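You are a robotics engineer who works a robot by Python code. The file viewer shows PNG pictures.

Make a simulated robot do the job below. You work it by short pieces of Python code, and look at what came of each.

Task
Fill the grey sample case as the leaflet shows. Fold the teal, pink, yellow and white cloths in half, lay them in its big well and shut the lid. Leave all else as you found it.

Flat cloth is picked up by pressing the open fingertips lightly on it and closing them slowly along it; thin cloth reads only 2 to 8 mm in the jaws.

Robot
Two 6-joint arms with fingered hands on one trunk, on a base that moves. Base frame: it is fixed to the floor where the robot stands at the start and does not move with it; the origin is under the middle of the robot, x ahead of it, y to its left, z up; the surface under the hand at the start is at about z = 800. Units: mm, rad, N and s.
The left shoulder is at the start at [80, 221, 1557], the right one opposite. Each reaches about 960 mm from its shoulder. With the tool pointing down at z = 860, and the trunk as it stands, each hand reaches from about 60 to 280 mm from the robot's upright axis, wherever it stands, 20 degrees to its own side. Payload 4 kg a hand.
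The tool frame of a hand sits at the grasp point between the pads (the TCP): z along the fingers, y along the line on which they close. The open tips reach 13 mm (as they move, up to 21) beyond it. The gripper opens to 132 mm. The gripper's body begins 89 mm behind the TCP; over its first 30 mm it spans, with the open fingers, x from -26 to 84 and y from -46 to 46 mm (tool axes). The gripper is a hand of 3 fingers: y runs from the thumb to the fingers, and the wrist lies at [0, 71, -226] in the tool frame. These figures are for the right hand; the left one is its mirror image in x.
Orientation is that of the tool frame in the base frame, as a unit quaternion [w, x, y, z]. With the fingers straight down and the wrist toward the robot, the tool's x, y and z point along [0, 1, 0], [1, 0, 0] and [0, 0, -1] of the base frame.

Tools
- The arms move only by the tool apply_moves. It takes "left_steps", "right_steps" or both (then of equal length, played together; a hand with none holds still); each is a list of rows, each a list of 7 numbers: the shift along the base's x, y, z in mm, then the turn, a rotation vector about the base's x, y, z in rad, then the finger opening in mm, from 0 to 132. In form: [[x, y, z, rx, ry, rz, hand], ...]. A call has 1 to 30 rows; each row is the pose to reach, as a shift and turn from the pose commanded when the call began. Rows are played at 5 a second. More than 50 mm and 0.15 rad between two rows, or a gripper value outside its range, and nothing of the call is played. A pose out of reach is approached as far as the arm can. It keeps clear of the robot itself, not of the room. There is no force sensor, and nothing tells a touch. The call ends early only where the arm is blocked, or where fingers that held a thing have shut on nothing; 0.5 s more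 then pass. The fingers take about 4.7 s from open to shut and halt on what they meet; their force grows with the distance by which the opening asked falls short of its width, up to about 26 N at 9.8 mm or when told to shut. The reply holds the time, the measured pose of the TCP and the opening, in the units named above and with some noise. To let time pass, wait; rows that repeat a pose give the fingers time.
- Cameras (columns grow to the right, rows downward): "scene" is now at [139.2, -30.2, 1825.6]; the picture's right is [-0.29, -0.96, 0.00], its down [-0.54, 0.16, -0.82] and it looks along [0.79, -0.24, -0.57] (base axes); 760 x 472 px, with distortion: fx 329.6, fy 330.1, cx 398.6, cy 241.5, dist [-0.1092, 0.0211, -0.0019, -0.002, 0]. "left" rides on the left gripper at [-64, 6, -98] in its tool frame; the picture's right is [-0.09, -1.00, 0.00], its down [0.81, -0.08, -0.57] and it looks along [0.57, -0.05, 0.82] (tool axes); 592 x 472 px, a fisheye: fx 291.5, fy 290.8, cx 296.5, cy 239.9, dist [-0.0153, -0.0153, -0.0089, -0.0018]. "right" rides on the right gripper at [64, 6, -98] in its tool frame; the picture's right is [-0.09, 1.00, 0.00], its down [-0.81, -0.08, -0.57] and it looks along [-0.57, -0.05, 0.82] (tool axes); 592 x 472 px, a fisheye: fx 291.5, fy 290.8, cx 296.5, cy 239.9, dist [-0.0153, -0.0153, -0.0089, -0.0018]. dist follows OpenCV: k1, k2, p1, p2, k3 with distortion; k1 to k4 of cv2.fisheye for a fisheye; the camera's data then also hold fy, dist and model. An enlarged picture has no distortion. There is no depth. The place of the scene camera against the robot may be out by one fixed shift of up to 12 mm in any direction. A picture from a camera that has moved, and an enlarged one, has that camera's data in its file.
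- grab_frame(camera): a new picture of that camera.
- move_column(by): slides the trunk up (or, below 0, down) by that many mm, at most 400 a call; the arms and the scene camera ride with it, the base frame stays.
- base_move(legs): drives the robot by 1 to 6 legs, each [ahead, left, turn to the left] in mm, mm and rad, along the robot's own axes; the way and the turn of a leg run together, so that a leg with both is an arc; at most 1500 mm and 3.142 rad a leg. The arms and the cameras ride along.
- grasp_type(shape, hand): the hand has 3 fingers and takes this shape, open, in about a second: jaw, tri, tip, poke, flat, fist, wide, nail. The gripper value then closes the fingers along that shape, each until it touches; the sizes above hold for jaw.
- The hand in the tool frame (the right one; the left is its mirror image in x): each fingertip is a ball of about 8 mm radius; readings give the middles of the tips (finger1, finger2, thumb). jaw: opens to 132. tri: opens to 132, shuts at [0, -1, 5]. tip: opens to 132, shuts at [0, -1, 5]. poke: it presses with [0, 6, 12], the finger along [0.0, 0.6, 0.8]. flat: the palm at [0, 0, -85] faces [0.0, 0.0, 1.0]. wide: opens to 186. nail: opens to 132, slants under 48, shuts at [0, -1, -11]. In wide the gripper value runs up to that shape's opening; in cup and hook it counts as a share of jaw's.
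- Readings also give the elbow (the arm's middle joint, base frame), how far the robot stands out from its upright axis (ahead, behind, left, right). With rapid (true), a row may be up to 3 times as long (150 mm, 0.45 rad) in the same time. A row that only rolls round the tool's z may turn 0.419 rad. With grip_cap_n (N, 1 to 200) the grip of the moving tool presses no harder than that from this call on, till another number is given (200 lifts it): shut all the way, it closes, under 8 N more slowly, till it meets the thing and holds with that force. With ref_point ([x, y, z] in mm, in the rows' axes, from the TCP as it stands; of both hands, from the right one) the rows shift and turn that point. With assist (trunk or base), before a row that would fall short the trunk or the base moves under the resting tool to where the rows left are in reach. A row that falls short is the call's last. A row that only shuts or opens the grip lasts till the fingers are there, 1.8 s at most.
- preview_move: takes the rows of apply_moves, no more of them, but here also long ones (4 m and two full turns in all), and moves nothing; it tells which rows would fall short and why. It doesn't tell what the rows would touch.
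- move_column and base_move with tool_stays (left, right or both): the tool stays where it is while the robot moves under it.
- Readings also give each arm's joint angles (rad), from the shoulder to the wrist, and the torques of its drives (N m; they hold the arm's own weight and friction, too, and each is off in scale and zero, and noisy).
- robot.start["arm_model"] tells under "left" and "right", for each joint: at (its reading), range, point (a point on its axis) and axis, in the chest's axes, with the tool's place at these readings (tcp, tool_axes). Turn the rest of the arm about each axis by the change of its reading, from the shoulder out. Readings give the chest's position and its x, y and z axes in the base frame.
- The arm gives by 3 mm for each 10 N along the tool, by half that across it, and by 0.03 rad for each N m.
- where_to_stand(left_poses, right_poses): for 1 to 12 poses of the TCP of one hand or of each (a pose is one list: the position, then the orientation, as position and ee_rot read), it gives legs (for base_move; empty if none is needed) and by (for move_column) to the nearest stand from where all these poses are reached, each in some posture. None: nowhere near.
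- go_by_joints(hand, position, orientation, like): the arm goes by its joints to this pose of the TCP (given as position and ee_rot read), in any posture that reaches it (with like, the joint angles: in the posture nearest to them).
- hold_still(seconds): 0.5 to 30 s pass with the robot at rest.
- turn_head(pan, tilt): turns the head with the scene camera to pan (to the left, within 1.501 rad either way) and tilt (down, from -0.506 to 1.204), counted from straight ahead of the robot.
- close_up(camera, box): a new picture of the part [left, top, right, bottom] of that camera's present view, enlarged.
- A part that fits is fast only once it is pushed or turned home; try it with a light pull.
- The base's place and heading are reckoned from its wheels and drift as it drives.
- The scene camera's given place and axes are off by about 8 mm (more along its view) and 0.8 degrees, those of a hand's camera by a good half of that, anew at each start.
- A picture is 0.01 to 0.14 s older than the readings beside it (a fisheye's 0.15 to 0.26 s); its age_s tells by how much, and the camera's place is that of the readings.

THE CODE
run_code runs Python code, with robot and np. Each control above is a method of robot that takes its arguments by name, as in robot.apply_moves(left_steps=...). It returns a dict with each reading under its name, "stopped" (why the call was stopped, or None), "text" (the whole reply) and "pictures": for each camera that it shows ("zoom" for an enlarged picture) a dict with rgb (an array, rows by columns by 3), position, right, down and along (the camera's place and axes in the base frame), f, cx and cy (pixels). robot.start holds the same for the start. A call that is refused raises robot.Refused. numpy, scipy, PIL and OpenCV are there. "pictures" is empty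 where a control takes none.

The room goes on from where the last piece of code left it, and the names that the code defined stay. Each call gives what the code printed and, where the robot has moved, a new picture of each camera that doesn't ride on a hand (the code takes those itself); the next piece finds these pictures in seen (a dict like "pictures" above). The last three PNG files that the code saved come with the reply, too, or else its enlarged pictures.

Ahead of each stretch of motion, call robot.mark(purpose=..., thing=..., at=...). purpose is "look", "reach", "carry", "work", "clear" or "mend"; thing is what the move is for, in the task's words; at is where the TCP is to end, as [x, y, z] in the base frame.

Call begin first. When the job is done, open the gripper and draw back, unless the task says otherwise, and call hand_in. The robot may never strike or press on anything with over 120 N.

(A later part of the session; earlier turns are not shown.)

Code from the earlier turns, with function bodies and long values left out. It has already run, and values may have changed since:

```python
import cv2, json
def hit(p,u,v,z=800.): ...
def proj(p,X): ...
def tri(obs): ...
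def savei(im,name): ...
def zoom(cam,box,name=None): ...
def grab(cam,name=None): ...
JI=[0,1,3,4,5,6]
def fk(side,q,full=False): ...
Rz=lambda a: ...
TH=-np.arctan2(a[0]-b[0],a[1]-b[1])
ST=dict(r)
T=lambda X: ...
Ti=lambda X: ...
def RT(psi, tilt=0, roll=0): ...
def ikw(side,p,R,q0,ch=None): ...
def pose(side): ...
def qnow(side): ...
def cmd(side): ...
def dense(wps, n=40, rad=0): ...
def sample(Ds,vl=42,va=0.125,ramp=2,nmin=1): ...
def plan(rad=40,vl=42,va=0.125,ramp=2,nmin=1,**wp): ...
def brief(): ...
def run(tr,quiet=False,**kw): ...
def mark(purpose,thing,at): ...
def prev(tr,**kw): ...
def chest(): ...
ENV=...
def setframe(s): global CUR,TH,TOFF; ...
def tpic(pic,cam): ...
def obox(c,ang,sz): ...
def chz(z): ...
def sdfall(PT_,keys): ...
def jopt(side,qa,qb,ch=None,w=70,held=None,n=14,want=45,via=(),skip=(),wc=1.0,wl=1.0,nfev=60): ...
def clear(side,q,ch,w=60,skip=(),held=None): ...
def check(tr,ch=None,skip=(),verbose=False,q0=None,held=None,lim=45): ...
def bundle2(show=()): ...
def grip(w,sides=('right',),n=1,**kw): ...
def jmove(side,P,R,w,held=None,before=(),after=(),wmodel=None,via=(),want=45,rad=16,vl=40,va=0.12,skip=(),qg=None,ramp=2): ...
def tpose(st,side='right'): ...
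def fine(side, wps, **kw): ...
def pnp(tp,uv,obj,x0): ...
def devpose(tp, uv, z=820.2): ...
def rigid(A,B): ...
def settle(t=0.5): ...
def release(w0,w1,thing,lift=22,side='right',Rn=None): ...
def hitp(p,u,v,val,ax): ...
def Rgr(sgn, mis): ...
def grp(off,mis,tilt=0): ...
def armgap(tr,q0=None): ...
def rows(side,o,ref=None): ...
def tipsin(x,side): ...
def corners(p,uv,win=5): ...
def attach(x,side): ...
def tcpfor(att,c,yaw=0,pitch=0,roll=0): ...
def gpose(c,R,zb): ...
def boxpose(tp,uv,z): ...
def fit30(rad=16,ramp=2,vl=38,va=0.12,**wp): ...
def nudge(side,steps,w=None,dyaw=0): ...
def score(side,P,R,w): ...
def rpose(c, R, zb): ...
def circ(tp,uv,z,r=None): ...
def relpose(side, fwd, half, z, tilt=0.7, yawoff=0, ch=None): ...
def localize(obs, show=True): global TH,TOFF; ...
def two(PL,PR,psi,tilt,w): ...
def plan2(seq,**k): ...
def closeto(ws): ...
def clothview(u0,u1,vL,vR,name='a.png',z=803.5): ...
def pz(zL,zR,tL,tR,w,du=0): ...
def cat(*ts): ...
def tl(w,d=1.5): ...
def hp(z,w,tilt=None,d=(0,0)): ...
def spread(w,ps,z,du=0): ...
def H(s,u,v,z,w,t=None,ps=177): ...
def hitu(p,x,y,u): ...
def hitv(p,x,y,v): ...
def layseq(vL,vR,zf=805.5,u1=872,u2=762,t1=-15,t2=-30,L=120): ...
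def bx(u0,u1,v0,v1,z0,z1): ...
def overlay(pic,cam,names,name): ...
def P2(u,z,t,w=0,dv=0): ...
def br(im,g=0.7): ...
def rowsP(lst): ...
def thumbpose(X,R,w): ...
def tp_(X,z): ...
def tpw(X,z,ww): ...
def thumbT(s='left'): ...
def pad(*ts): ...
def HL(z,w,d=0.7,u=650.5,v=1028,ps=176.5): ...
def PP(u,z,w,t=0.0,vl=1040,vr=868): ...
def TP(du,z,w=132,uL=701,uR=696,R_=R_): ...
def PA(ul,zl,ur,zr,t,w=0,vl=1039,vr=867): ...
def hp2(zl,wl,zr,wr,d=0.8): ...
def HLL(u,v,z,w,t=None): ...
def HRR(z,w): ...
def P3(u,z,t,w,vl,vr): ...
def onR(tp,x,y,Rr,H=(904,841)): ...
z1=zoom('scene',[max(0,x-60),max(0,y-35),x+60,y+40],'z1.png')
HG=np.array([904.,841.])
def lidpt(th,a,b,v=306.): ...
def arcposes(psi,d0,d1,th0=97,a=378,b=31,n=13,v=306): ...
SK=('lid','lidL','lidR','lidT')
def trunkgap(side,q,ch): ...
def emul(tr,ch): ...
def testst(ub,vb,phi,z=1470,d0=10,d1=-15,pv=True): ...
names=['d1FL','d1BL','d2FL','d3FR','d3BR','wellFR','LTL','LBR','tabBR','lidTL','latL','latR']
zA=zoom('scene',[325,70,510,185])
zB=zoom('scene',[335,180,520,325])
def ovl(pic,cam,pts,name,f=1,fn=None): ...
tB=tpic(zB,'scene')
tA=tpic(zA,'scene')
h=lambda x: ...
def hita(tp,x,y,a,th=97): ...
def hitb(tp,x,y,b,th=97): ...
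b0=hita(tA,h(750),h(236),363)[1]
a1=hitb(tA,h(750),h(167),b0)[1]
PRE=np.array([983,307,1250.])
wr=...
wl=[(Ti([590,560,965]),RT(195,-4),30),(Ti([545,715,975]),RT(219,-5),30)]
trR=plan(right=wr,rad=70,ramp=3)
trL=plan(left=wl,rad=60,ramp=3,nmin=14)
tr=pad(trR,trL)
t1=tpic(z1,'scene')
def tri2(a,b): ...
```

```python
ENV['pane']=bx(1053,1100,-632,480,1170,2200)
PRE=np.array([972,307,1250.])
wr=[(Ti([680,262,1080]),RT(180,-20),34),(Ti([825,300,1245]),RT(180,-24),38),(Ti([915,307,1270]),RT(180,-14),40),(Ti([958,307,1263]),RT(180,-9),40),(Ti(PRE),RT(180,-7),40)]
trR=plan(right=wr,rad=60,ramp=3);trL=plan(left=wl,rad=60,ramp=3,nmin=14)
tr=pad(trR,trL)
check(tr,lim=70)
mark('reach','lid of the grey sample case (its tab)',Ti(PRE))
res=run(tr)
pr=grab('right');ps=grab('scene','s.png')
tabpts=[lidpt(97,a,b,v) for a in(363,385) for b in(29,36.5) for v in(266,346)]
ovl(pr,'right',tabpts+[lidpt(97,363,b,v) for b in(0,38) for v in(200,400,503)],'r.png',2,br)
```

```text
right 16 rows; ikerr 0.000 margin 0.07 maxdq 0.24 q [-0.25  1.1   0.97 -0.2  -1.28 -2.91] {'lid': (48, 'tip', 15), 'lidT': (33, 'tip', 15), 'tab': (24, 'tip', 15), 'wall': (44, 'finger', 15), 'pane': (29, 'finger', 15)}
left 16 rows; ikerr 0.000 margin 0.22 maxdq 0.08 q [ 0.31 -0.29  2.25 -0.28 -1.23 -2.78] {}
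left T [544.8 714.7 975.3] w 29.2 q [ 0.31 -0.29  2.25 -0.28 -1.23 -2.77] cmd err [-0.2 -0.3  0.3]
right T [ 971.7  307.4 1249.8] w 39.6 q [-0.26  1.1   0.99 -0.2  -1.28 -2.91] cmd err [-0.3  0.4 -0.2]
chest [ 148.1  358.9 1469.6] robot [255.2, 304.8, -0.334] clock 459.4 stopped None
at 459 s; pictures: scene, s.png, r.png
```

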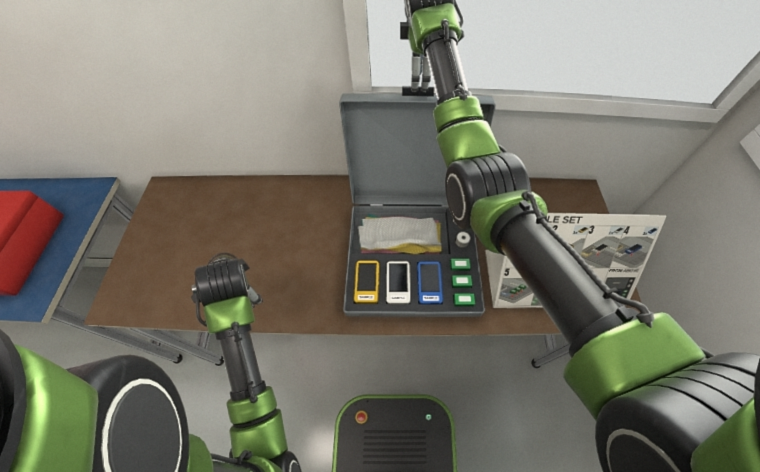

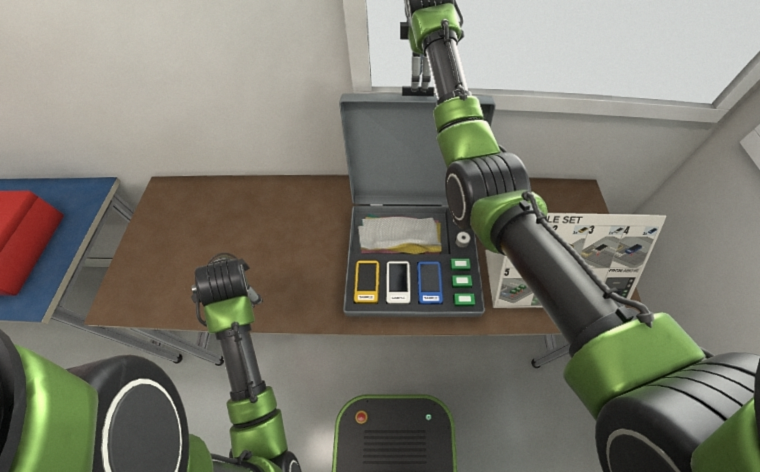

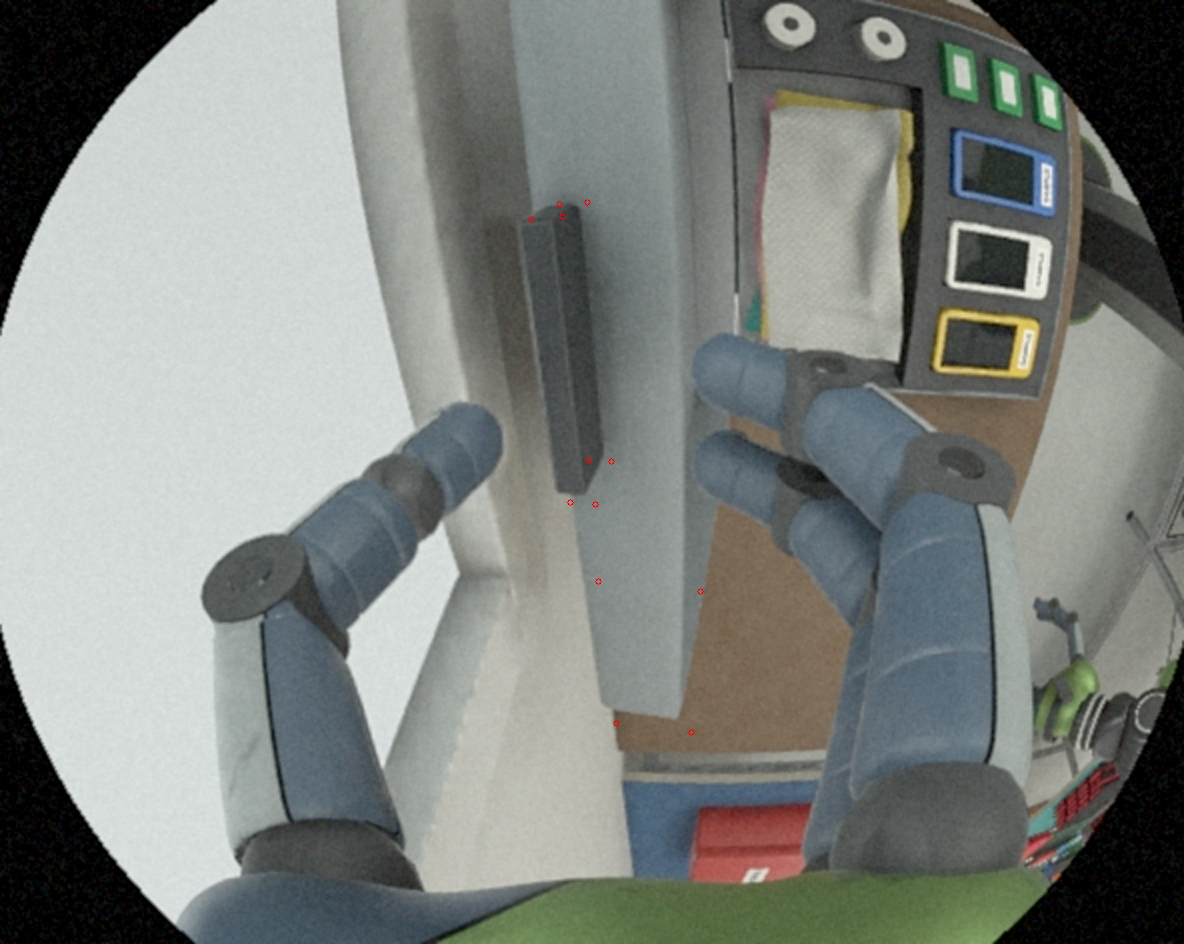

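```python
tR=tpic(pr,'right')
print(tR['position'])
O={'tbL':((557,491),(629,155)),'tbR':((521,224),(884,157)),'tfL':((585,492),(627,166)),'tfR':((553,221),(885,169)),'ffL':((603,458),(627,234)),'ffR':((579,206),(880,237)),'rimL':((679,717),(134,281)),'backL':((604,707),(155,213))}
TP={}
for k,(a,b) in O.items():
    X=tri([(tR,h(a[0]),h(a[1])),(tA,h(b[0]),h(b[1]))]);print(k,X);TP[k]=np.array(X[0] if isinstance(X,tuple) else X)
for k,X in TP.items():
    d=X[[0,2]]-HG;print(k,'r %.1f ang %.2f'%(np.linalg.norm(d),np.degrees(np.arctan2(d[1],-d[0]))))
# tips seen against the model
p,R=pose('right');tips=[T(p+R@np.array(t)) for t in ST['right_fingertips']];print(np.round(tips,1),[np.ravel(proj(tR,t))[:2]*2+.5 for t in tips])
print('hinge by hand cam',hit(tR,h(737),h(315),841).round(1),hit(tR,h(729),h(60),841).round(1),'front rim',hit(tR,h(1072),h(250),841).round(1))
```

```text
[ 955.75  246.76 1349.67]
tbL (array([ 991.43,  345.05, 1215.16]), [0.3205346415276749, 0.3205346415277939])
tbR (array([ 989.81,  266.56, 1216.85]), [0.7676676033949782, 0.767667603395007])
tfL (array([ 983.27,  345.29, 1216.38]), [0.9532125934458617, 0.9532125934460193])
tfR (array([ 982.11,  266.62, 1217.9 ]), [0.5872192139077194, 0.5872192139075755])
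ffL (array([ 979.75,  345.65, 1196.19]), [0.03371273288256254, 0.033712732882554546])
ffR (array([ 979.11,  266.29, 1196.49]), [0.7178693212886547, 0.7178693212886021])
rimL (array([ 954.78,  498.79, 1195.35]), [0.7210570327156129, 0.7210570327158073])
backL (array([ 992.29,  495.96, 1192.44]), [0.9281129269791503, 0.9281129269788854])
tbL r 384.2 ang 103.15
tbR r 385.5 ang 102.86
tfL r 383.7 ang 101.92
tfR r 384.9 ang 101.71
ffL r 363.2 ang 102.04
ffR r 363.3 ang 101.93
rimL r 358.0 ang 98.15
backL r 362.4 ang 104.10
[[ 944.   295.4 1241.5]
 [ 944.   319.3 1241.7]
 [1000.5  307.7 1249.6]] [array([735.2 , 369.03]), array([731.79, 467.64]), array([466.15, 446.21])]
hinge by hand cam [899.5 420.8 841. ] [898.3 186.3 841. ] front rim [530.6 321.8 841. ]
at 459 s; pictures: none, as the robot has not moved
```

```python
TH0=98.;AT=380.7;BT=29.5
def lidpose(th,d0=11,d1=-12,da=0,db=0):
    d=d1+(d0-d1)*np.clip(th,0,TH0)/TH0;t=90-th+d
    return lidpt(th,AT+da,BT-4.5*np.sin(np.radians(d))+db,306.5),RT(180,-t)
P0,R0g=lidpose(TH0);print(P0)
ENV['tab']=(lidpt(98,373,29.5),ENV['tab'][1],np.array([4,40,10.5]))
trD=plan(right=[(Ti(P0+[-1.5,0,22]),RT(180,-4),30),(Ti(P0),R0g,22)],rad=20,vl=12,ramp=2)
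q=check(trD,lim=40)
def arctr(th0,th1,n,w,r0=3,r1=3):
    v=np.ones(n)
    for i in range(r0): v[i]=(i+1)/(r0+1)
    for i in range(r1): v[-1-i]=(i+1)/(r1+1)
    s=np.cumsum(v)/v.sum();o=[]
    for x in s:
        P,R=lidpose(th0+(th1-th0)*x);o.append((Ti(P),R,w))
    return {'right':o}
trA=arctr(TH0,0,26,8,3,6)
q2=check(trA,q0=q,skip=SK+('tab',),lim=40)
Pc,Rc=lidpose(0);print(Pc)
out=[(Ti(Pc),Rc,30.),(Ti(Pc+[-24,-10,3]),Rc,34.),(Ti(Pc+[-32,-40,60]),RT(180,-68),34.),(Ti(Pc+[-20,-120,140]),RT(180,-50),34.)]
check({'right':out},q0=q2,skip=SK+('tab',),lim=40)
o=trD['right'][-1:]+trA['right'][1::2]+out
print(robot.preview_move(right_steps=rows('right',o))['text'])
```

```text
[ 985.35  306.5  1214.01]
right 6 rows; ikerr 0.000 margin 0.09 maxdq 0.07 q [-0.24  1.18  0.73 -0.18 -1.17 -2.89] {'tab': (6, 'tip', 4), 'pane': (17, 'finger', 3), 'lidT': (1, 'tip', 5), 'wall': (32, 'finger', 3), 'lid': (10, 'tip', 5), 'sill': (37, 'tip', 5)}
right 26 rows; ikerr 0.000 margin 0.09 maxdq 0.24 q [-1.23 -0.26  1.14 -2.16 -1.64 -0.82] {'pane': (28, 'finger', 0), 'table': (30, 'finger', 25), 'blueP': (38, 'tip', 25), 'crimN': (13, 'tip', 25), 'cnear': (18, 'tip', 25), 'whiteP': (39, 'tip', 25)}
[523.3  306.5  871.44]
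right 4 rows; ikerr 0.000 margin 0.29 maxdq 0.80 q [-0.7  -0.85  2.27 -1.75 -0.71 -1.34] {'crimN': (8, 'tip', 0), 'cnear': (12, 'tip', 0), 'table': (26, 'finger', 0), 'blueP': (38, 'tip', 0)}
every row is in reach
right fingertips at the last pose, as now bent (base frame): [[522.0, 21.0, 987.0], [530.0, 43.0, 987.0], [560.0, 20.0, 1031.0]]
at 459 s; pictures: scene
```

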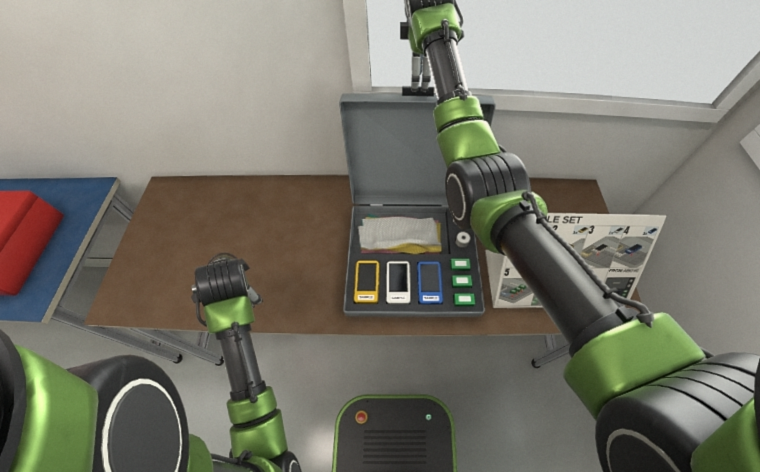

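```python
mark('reach','lid of the grey sample case (its tab)',Ti(P0))
res=run(trD)
pr0=grab('right')
p,R=pose('right');print(T(p).round(1),ST['right_fingertips'])
if not res['stopped']:
    grip(0,grip_cap_n=10)
pr=grab('right')
savei(np.hstack([cv2.resize(br(x['rgb'])[90:330,170:450],None,fx=2.5,fy=2.5,interpolation=cv2.INTER_CUBIC) for x in(pr0,pr)]),'r.png')
zA2=zoom('scene',[380,60,460,110],'z.png')
print(ST['right_joint torques'])
```

```text
left T [544.8 714.5 975.3] w 29.2 q [ 0.31 -0.29  2.25 -0.27 -1.23 -2.77] cmd err [-0.2 -0.5  0.3]
right T [ 985.   306.5 1214.4] w 19.4 q [-0.24  1.17  0.75 -0.18 -1.18 -2.89] cmd err [-0.3  0.   0.4]
chest [ 148.3  358.9 1469.6] robot [255.2, 304.8, -0.334] clock 461.1 stopped None
[ 985.   306.5 1214.4] [[11.8, 15.6, 5.1], [-12.2, 16.6, 5.6], [-0.3, -16.5, 3.2]]
right width 6.5 [[12.2, 10.5, 5.7], [-12.2, 10.0, 5.3], [-0.4, -13.1, 4.2]] [ 984.9  306.6 1213.9]
[-0.25, 25.04, 0.85, 9.84, -0.25, 0.3, -0.48]
at 463 s; pictures: scene, r.png, z.png
```

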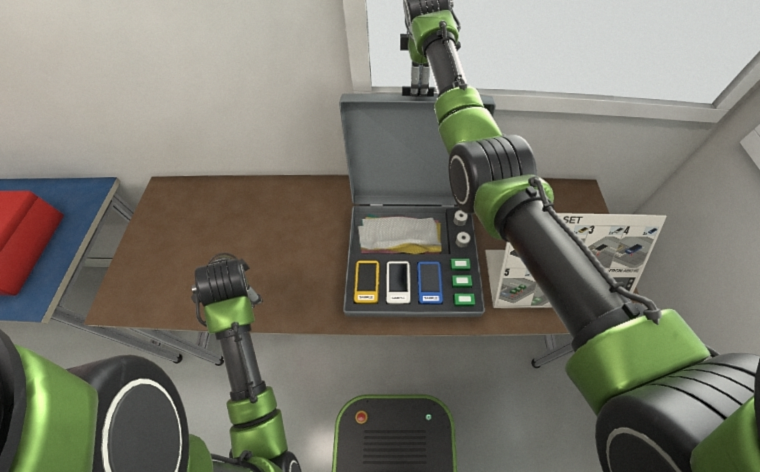

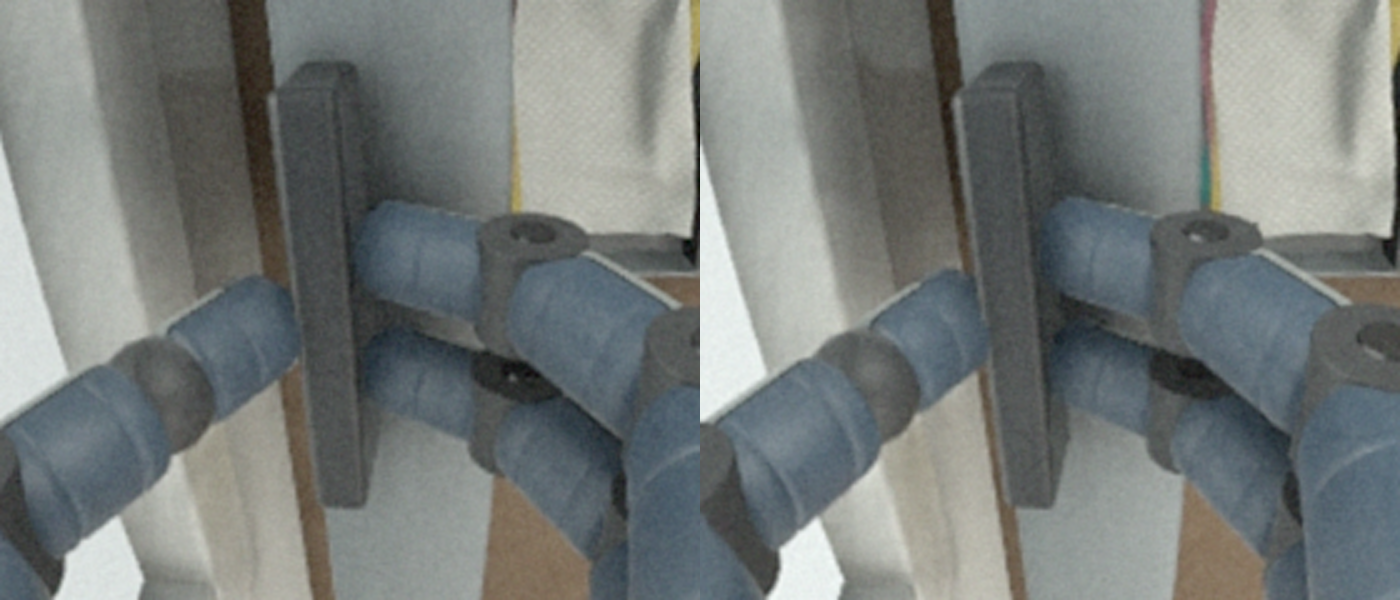

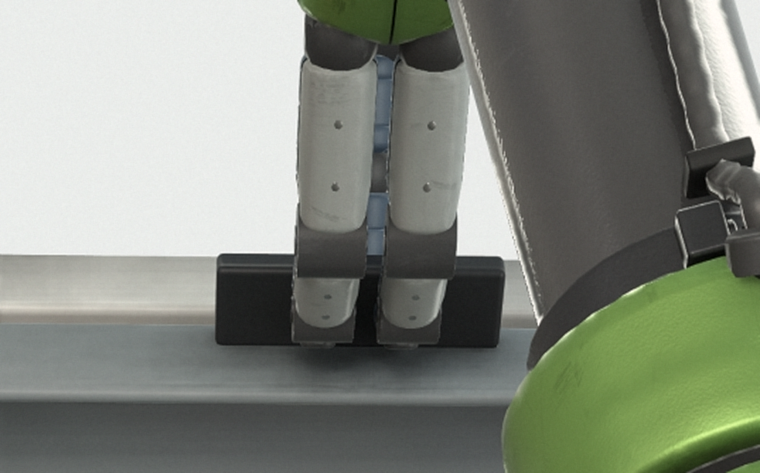

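```python
trA=arctr(TH0,42,17,0,3,2)
mark('work','shut the lid of the grey sample case',Ti(lidpose(0)[0]))
res=run(trA)
print(ST['right_fingertips'],ST['right_joint torques'])
pr1=grab('right')
savei(np.hstack([cv2.resize(br(x['rgb'])[90:330,170:450],None,fx=2.5,fy=2.5,interpolation=cv2.INTER_CUBIC) for x in(pr,pr1)]),'r.png')
zB2=zoom('scene',[325,140,520,330]);ovl(zB2,'scene',names+['d2FR','d2BL','d2BR','d3FL','d3BL'],'b.png',1.5)
```

```text
left T [545.2 714.5 975.2] w 29.2 q [ 0.3  -0.28  2.25 -0.28 -1.23 -2.77] cmd err [ 0.2 -0.5  0.2]
right T [ 640.8  306.8 1118.1] w 6.8 q [-0.69 -0.25  2.31 -0.99 -0.87 -2.31] cmd err [-0.1  0.3  0.3]
chest [ 146.2  358.9 1469.6] robot [255.2, 304.8, -0.334] clock 466.7 stopped None
[[11.8, 10.7, 6.4], [-12.3, 10.9, 5.4], [-0.7, -10.7, 3.3]] [0.34, 3.75, 0.79, 10.7, -1.16, 0.22, -0.67]
at 467 s; pictures: scene, r.png, b.png
```

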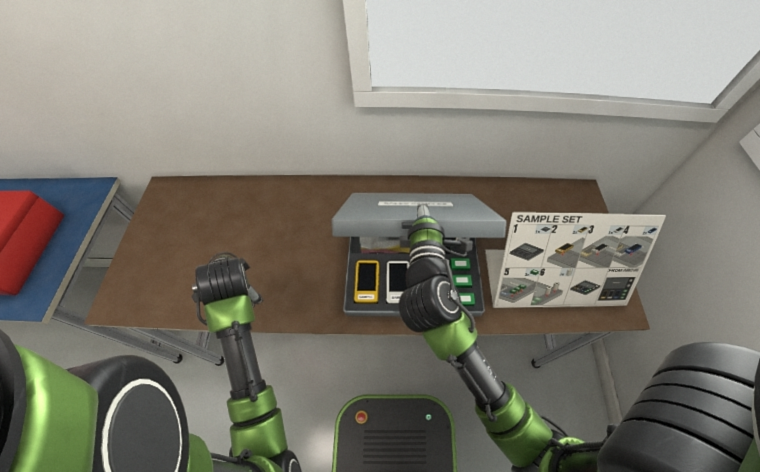

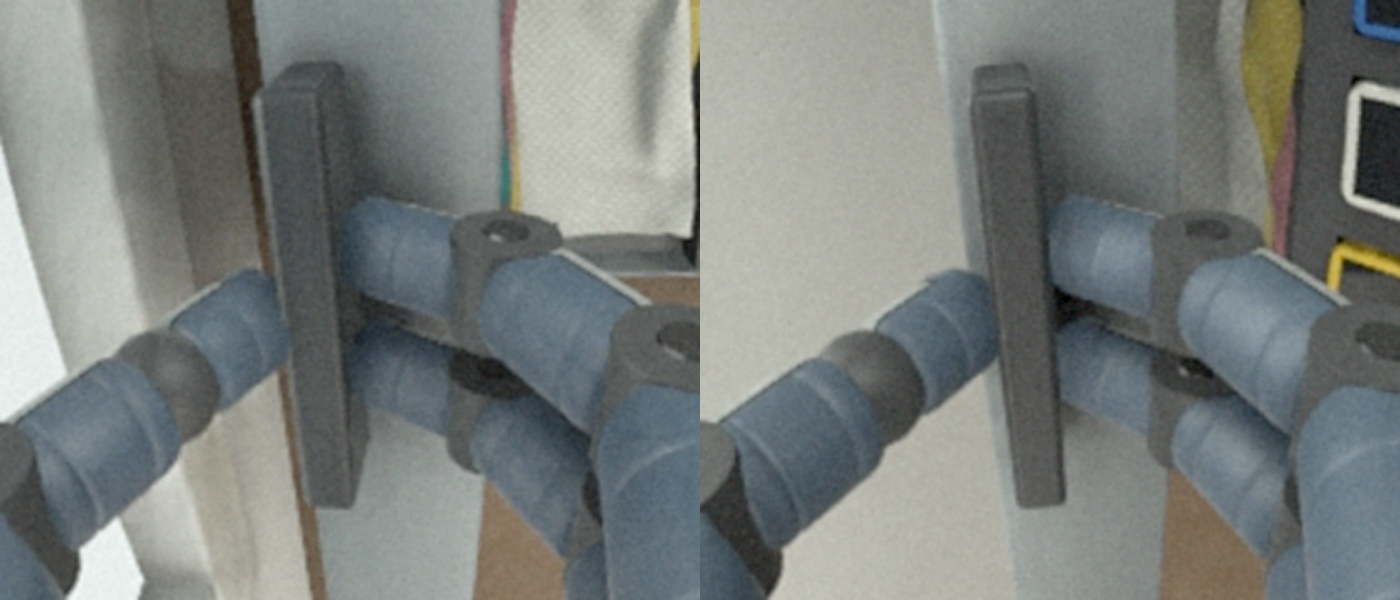

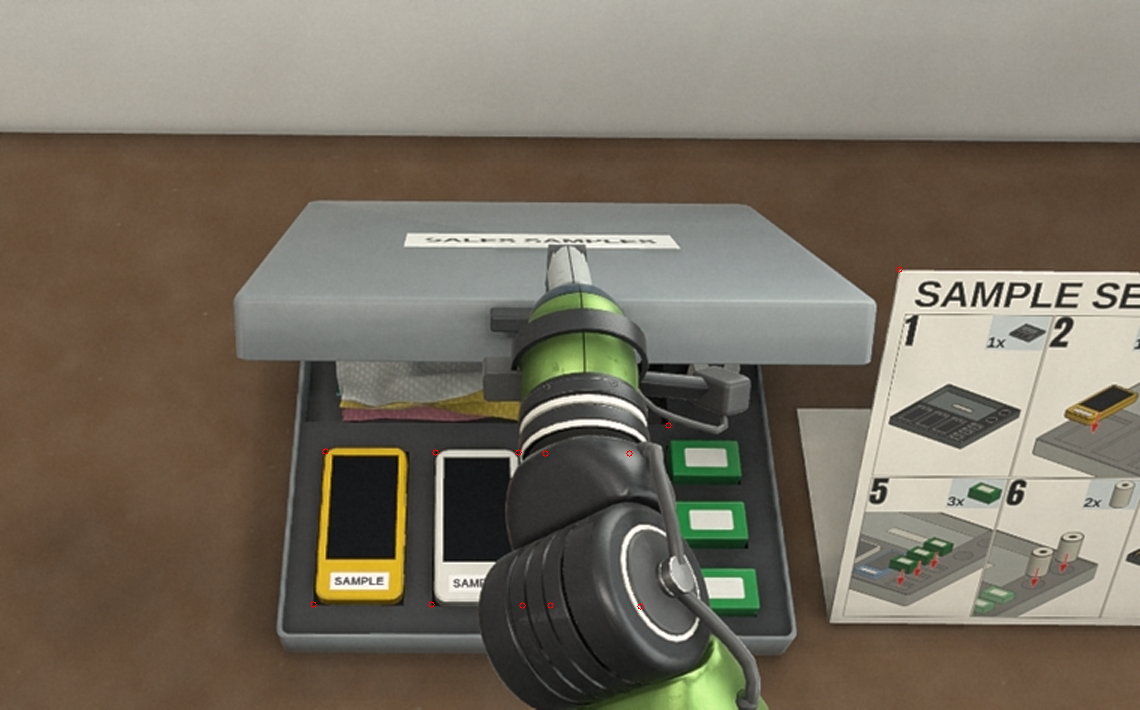

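```python
trB=arctr(42,0.1,17,0,2,8)
check(trB,skip=SK+('tab',),lim=40)
res=run(trB)
print(ST['right_fingertips'],ST['right_joint torques'])
pr2=grab('right')
savei(cv2.resize(br(pr2['rgb']),None,fx=2,fy=2,interpolation=cv2.INTER_CUBIC),'r.png')
zB3=zoom('scene',[325,180,505,335],'b.png')
```

```text
right 17 rows; ikerr 0.000 margin 0.26 maxdq 0.19 q [-1.22 -0.26  1.15 -2.16 -1.63 -0.82] {'blueP': (38, 'tip', 16), 'cnear': (21, 'tip', 16), 'crimN': (16, 'tip', 16), 'table': (33, 'finger', 16)}
left T [544.7 714.5 975.3] w 29.2 q [ 0.3  -0.28  2.25 -0.28 -1.23 -2.77] cmd err [-0.3 -0.5  0.3]
right T [522.1 306.6 872.8] w 6.5 q [-1.22 -0.26  1.14 -2.16 -1.64 -0.81] cmd err [-1.2  0.1  0.7]
chest [ 145.5  359.  1469.6] robot [255.2, 304.8, -0.334] clock 470.6 stopped None
[[12.0, 11.1, 4.3], [-12.3, 10.9, 5.4], [-0.7, -10.7, 3.3]] [0.36, 0.14, 0.55, 5.82, -0.33, -1.57, -0.74]
at 471 s; pictures: scene, r.png, b.png
```

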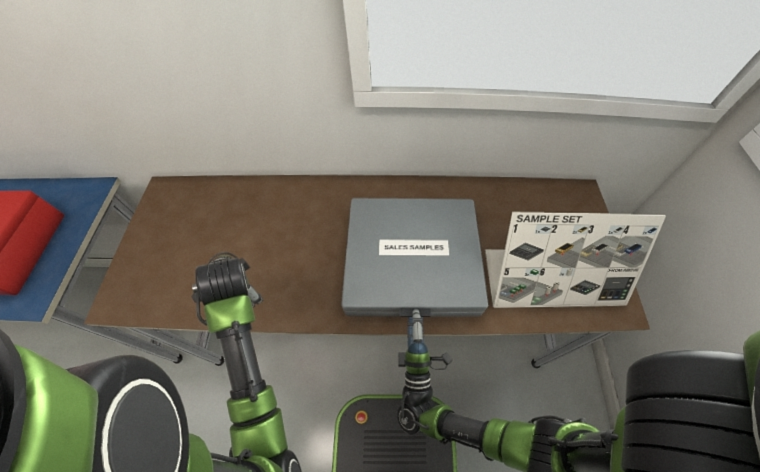

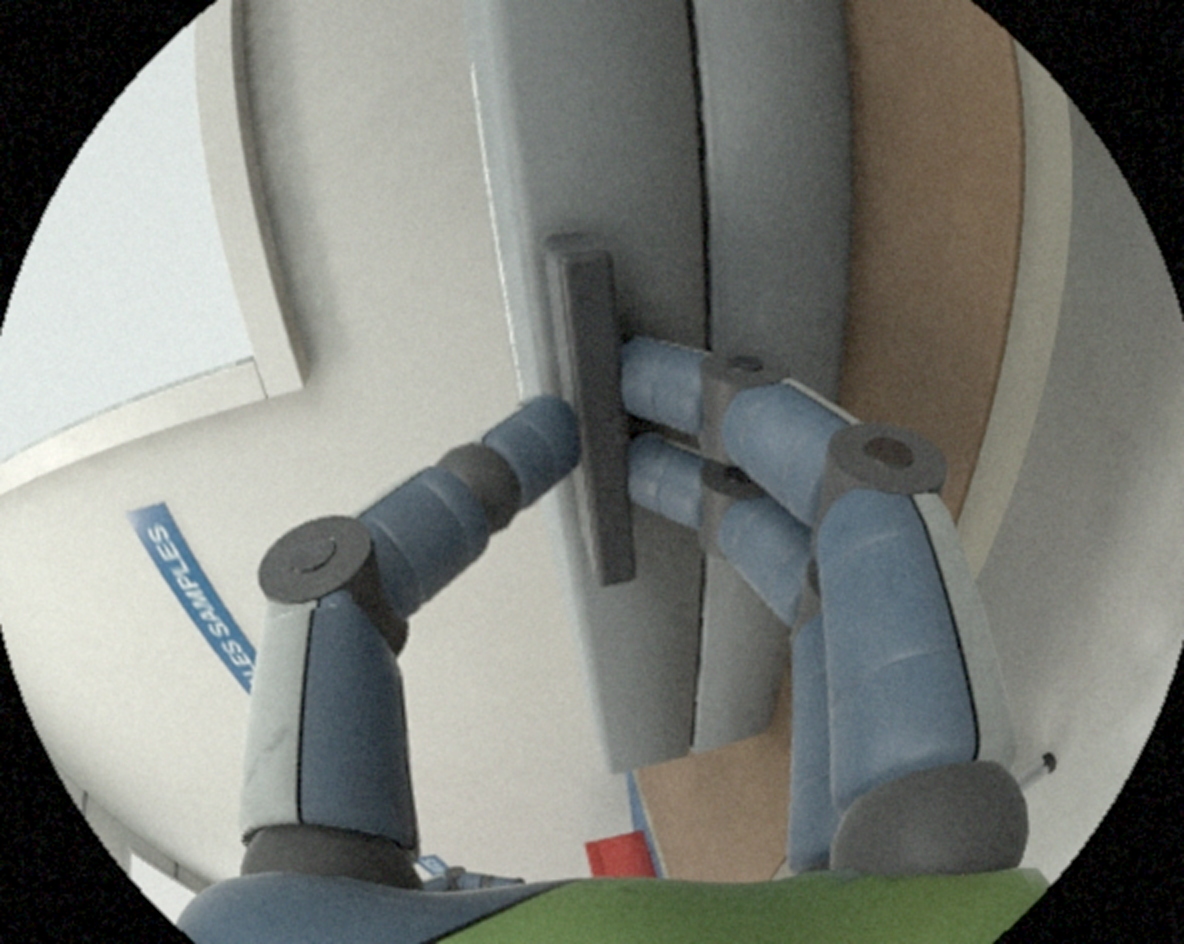

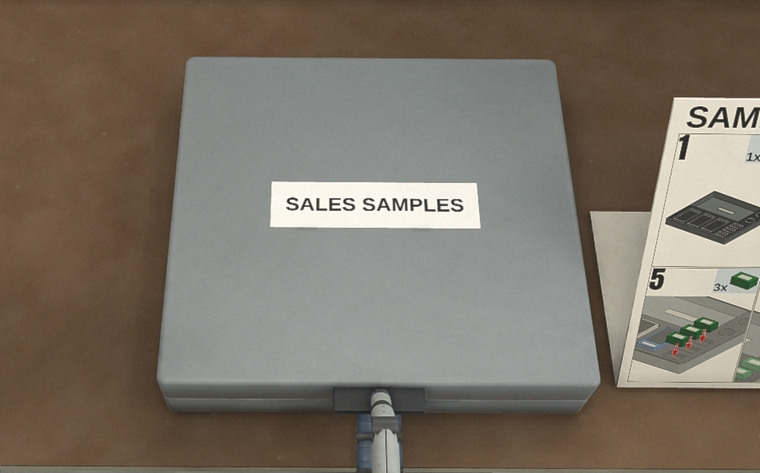

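```python
p,R=cmd('right')
mark('work','press the lid of the grey sample case shut',p+np.array([0,0,-3.]))
res=run({'right':[(p+np.array([0,0,-1.5]),R,0.),(p+np.array([0,0,-3.]),R,0.)]})
print(ST['right_fingertips'],ST['right_joint torques'])
pr3=grab('right')
savei(np.hstack([cv2.resize(br(x['rgb'])[20:400,250:450],None,fx=2.5,fy=2.5,interpolation=cv2.INTER_CUBIC) for x in(pr2,pr3)]),'r.png')
```

```text
left T [544.5 714.5 975.5] w 29.2 q [ 0.3  -0.28  2.25 -0.28 -1.23 -2.77] cmd err [-0.5 -0.5  0.5]
right T [521.8 306.7 870.8] w 7.2 q [-1.22 -0.26  1.13 -2.16 -1.64 -0.8 ] cmd err [-1.6  0.2  1.7]
chest [ 145.2  358.8 1469.7] robot [255.2, 304.8, -0.334] clock 471.4 stopped None
[[11.8, 10.0, 4.5], [-11.7, 10.0, 5.4], [-0.1, -12.0, 3.9]] [0.21, 0.08, 0.97, 4.73, 0.26, -0.78, -0.61]
at 471 s; pictures: scene, r.png
```

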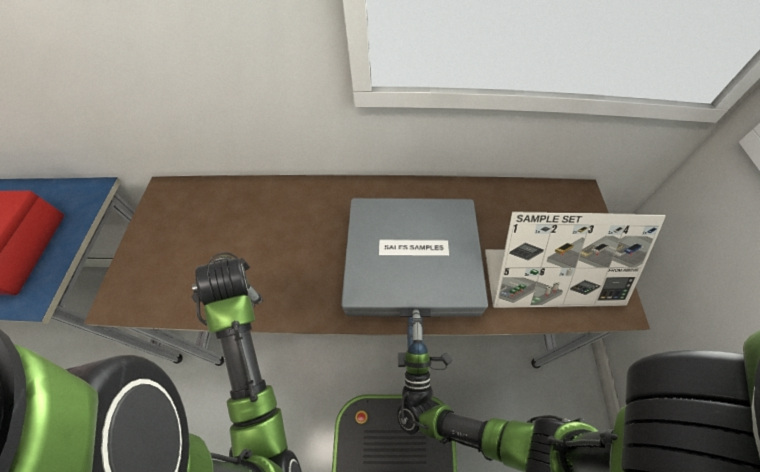

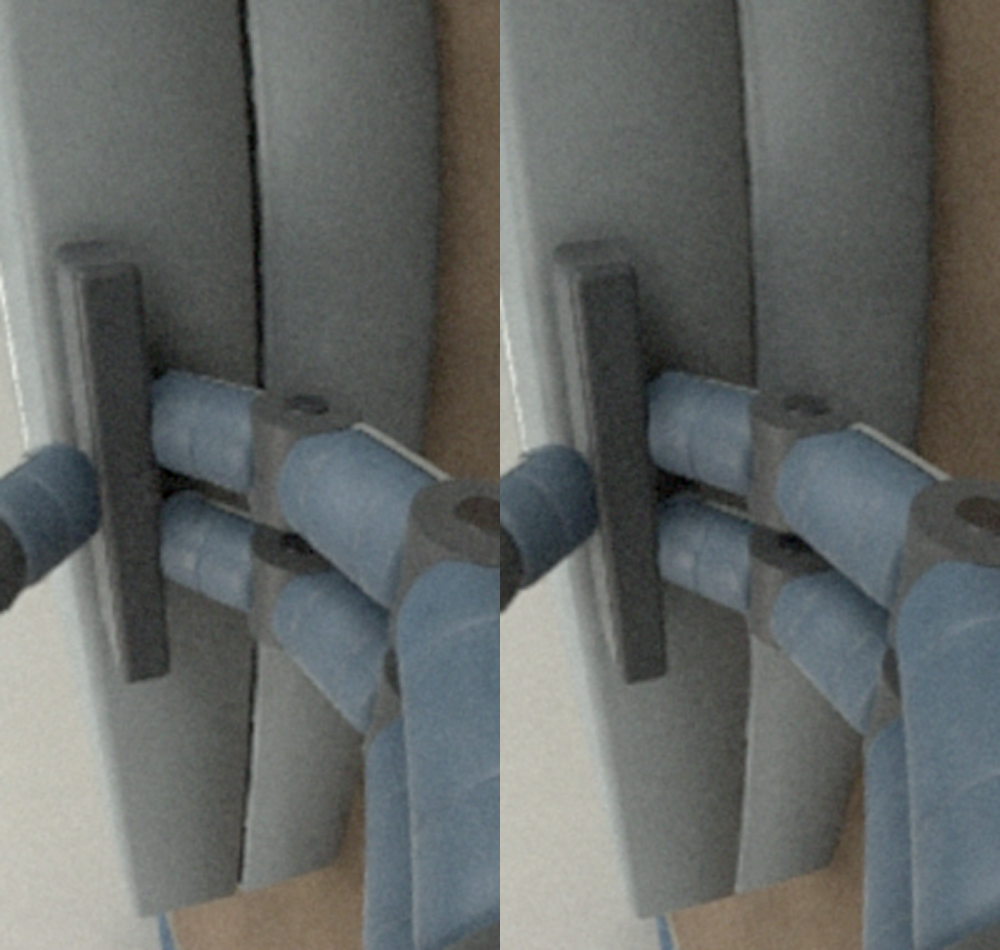

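```python
for k in('lid','lidL','lidR','lidT','tab'): ENV.pop(k,None)
ENV['shut']=bx(539,906,108,503,803,881);ENV['tabc']=bx(518,541,266,346,866,876)
p,R=cmd('right');Pc=T(p)
END=np.array([470,190,990.])
w1=[(Ti(Pc+[-2,0,2.5]),R,18.),(Ti(Pc+[-8,0,3]),R,30.),(Ti(Pc+[-30,-6,5]),R,40.),(Ti(Pc+[-42,-45,35]),RT(180,-68),50.),(Ti(END),RT(180,-45),60.)]
first=[(Ti(Pc+[0,0,1.5]),R,24.)]
mark('clear','lid of the grey sample case',Ti(END))
trW={'right':sample({'right':dense([(first[0][0],R,24.)]+w1[1:],rad=24)},30,0.12,3,1)['right']}
check(trW,lim=60)
q=qnow('right');tg=[]
for p_,R_,w_ in trW['right']:
    q,e=ikw('right',p_,R_,q);tg.append(trunkgap('right',q,chest())[0]);print(T(p_).round(0),round(w_),q[JI])
print(tg);prev(trW)
```

```text
right 12 rows; ikerr 0.000 margin 0.27 maxdq 0.19 q [-0.97 -0.88  2.27 -1.59 -0.97 -1.4 ] {'shut': (4, 'tip', 0), 'tabc': (6, 'tip', 0), 'crimN': (10, 'tip', 0), 'cnear': (14, 'tip', 0), 'table': (27, 'finger', 0), 'blueP': (39, 'tip', 0), 'whiteP': (41, 'tip', 0)}
[522. 307. 871.] 25 [-1.23 -0.26  1.14 -2.15 -1.64 -0.81]
[518. 306. 872.] 28 [-1.24 -0.27  1.15 -2.14 -1.65 -0.82]
[511. 305. 872.] 32 [-1.28 -0.28  1.16 -2.12 -1.67 -0.84]
[503. 301. 875.] 37 [-1.32 -0.3   1.2  -2.09 -1.69 -0.86]
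[492. 291. 881.] 42 [-1.38 -0.36  1.29 -2.04 -1.69 -0.92]
[485. 272. 896.] 47 [-1.4  -0.47  1.48 -1.96 -1.62 -1.  ]
[480. 253. 914.] 51 [-1.4  -0.57  1.68 -1.88 -1.54 -1.08]
[477. 235. 936.] 54 [-1.35 -0.67  1.87 -1.8  -1.43 -1.16]
[474. 217. 958.] 56 [-1.26 -0.77  2.04 -1.73 -1.29 -1.24]
[472. 203. 974.] 58 [-1.14 -0.83  2.15 -1.66 -1.16 -1.31]
[471. 194. 985.] 59 [-1.04 -0.87  2.23 -1.62 -1.04 -1.37]
[470. 190. 990.] 60 [-0.97 -0.88  2.27 -1.59 -0.97 -1.4 ]
[90, 87, 81, 74, 69, 74, 84, 98, 115, 128, 138, 142]
every row is in reach
right fingertips at the last pose, as now bent (base frame): [[502.0, 32.0, 980.0], [510.0, 54.0, 980.0], [520.0, 38.0, 996.0]]
at 471 s; pictures: scene
```

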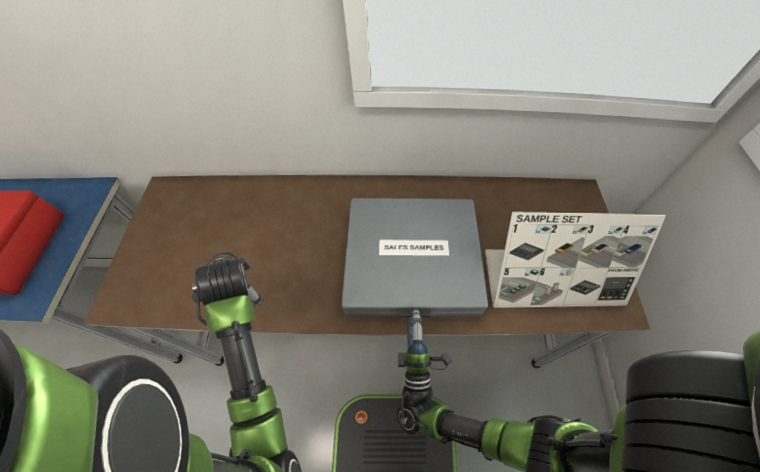

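```python
mark('clear','lid of the grey sample case',Ti(END))
grip(24,grip_cap_n=200)
if ST['right_width']>16:
    res=run(trW)
pr4=grab('right');pl4=grab('left')
tR=tpic(pr4,'right');x,y=np.ravel(proj(tR,[540,306,845]))[:2];print(x,y)
savei(np.hstack([br(pl4['rgb']),br(pr4['rgb'])]),'h.png')
zr=zoom('right',[max(0,x-130),max(0,y-105),min(592,x+130),min(472,y+105)]);savei(br(zr['rgb']),'zr.png')
zB4=zoom('scene',[325,180,680,340],'b.png')
```

```text
right width 24.5 [[11.7, 19.5, 5.5], [-12.1, 19.7, 4.5], [0.5, -20.1, 4.8]] [522.5 306.8 869.1]
left T [544.1 713.7 975.9] w 29.2 q [ 0.3  -0.28  2.25 -0.28 -1.23 -2.77] cmd err [-0.9 -1.3  0.9]
right T [468.8 190.3 990.4] w 59.0 q [-1.   -0.88  2.26 -1.59 -1.   -1.4 ] cmd err [-1.2  0.3  0.4]
chest [ 144.6  357.6 1469.6] robot [255.2, 304.8, -0.334] clock 476.0 stopped None
355.5514780097899 236.16340846803425
at 476 s; pictures: scene, h.png, zr.png, b.png
```

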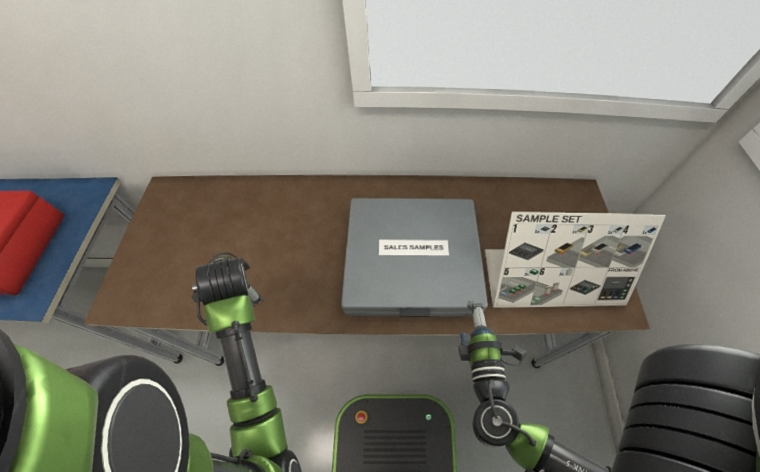

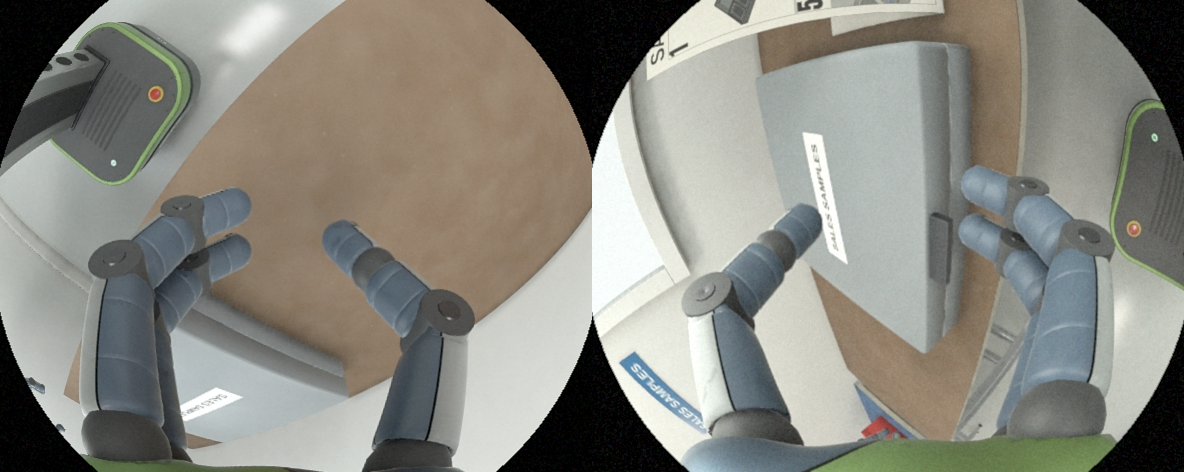

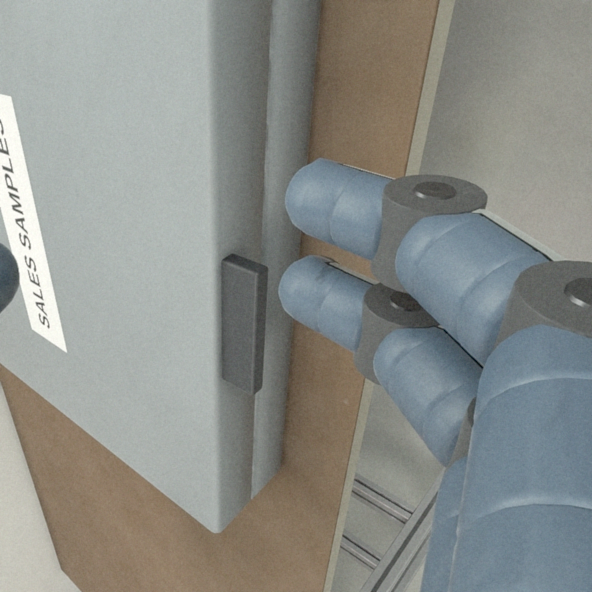

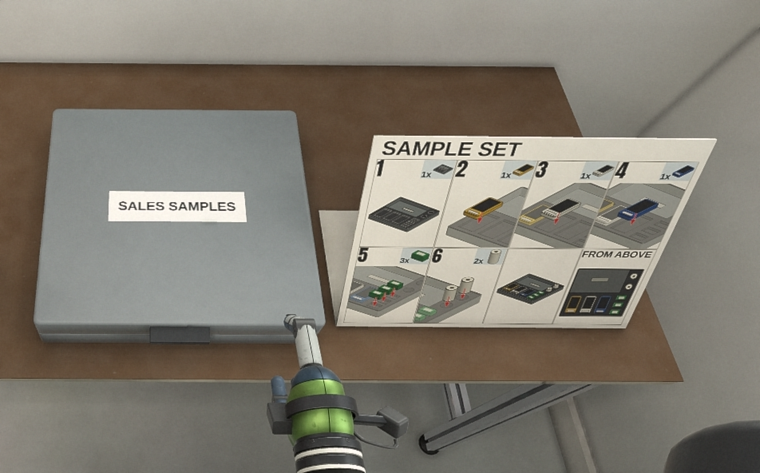

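```python
zl=zoom('left',[190,270,380,420]);savei(br(zl['rgb']),'zl.png')
zf=zoom('scene',[335,285,495,330],'zf.png')
ovl(zB4,'scene',['LTL','LTR','LBL','LBR','tabBR',[540,503,879],[540,108,879],[904,503,879],[904,108,879]],'b.png',2)
brief()
```

```text
left T [544.1 713.7 975.9] w 29.2 q [ 0.3  -0.28  2.25 -0.28 -1.23 -2.77] cmd err [-0.9 -1.3  0.9]
right T [468.8 190.3 990.4] w 59.0 q [-1.   -0.88  2.26 -1.59 -1.   -1.4 ] cmd err [-1.2  0.3  0.4]
chest [ 144.6  357.6 1469.6] robot [255.2, 304.8, -0.334] clock 476.0 stopped None
at 476 s; pictures: zl.png, zf.png, b.png
```

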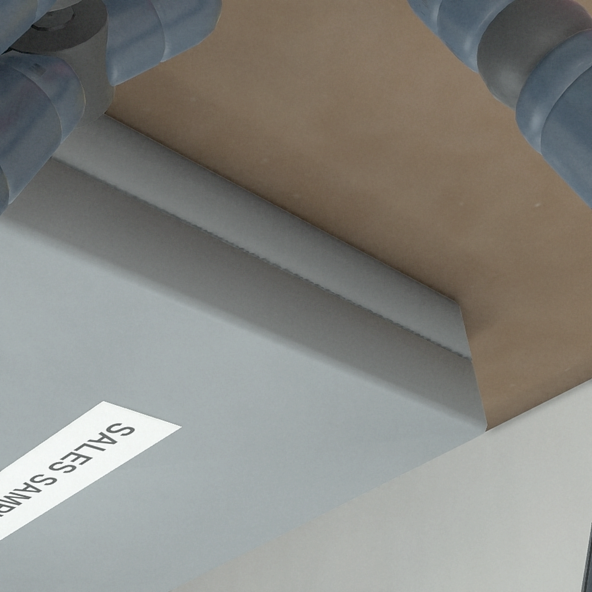

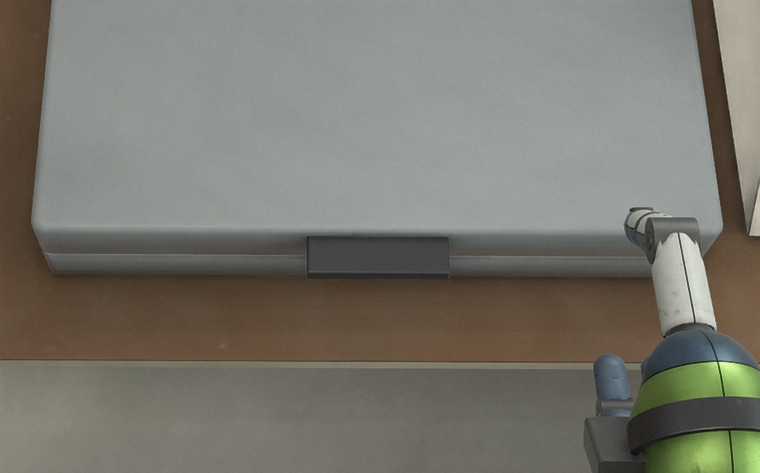

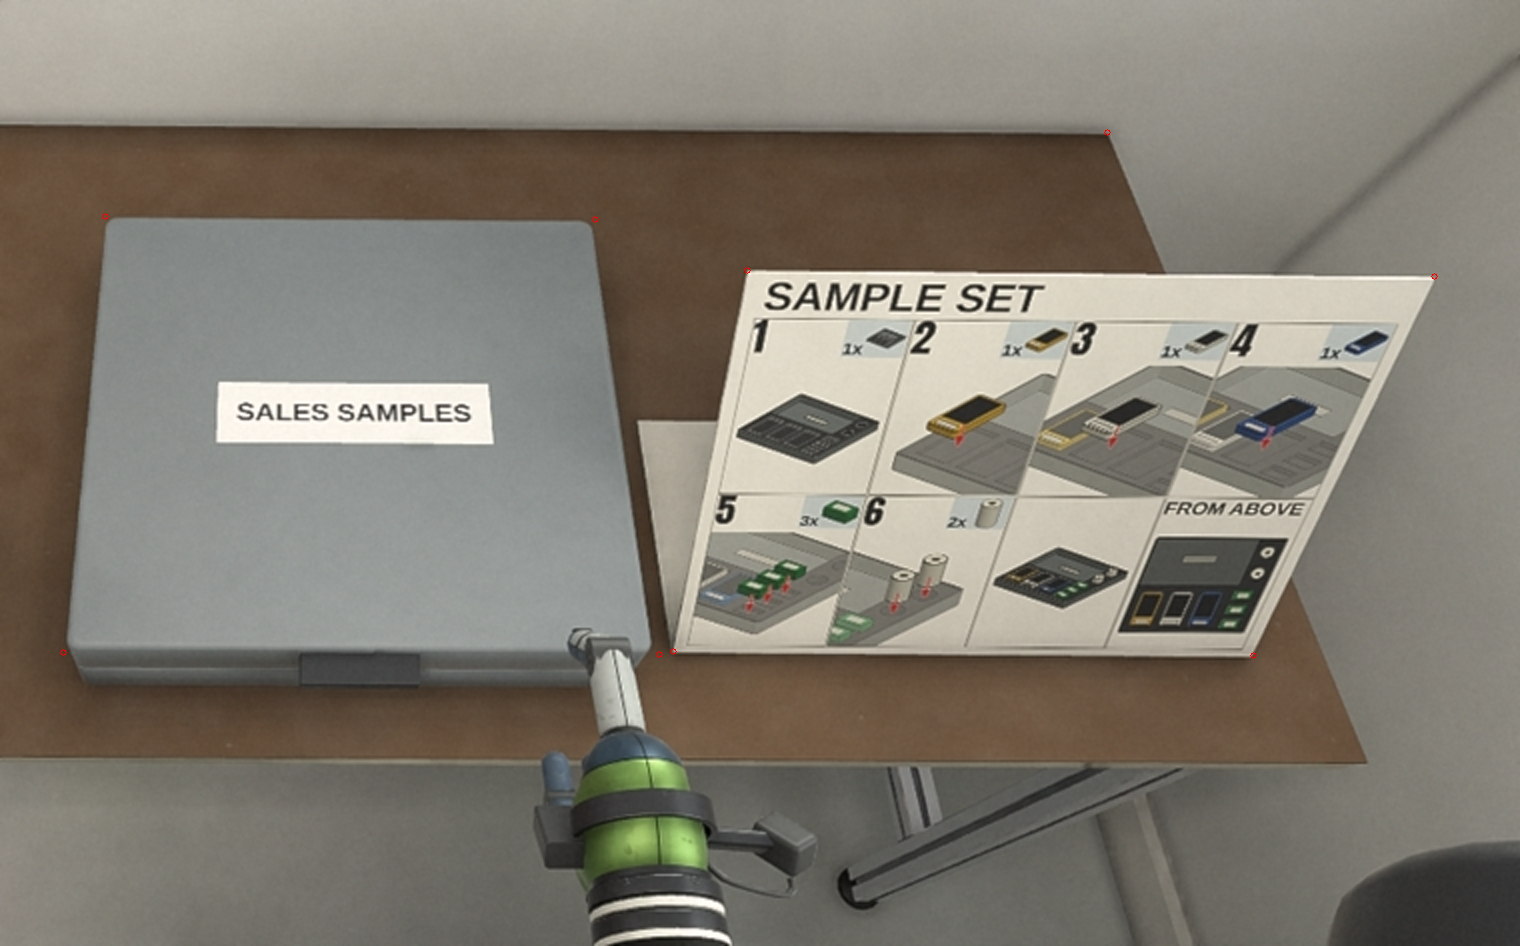

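Request:
hand_in()

```text
Handed in.
```

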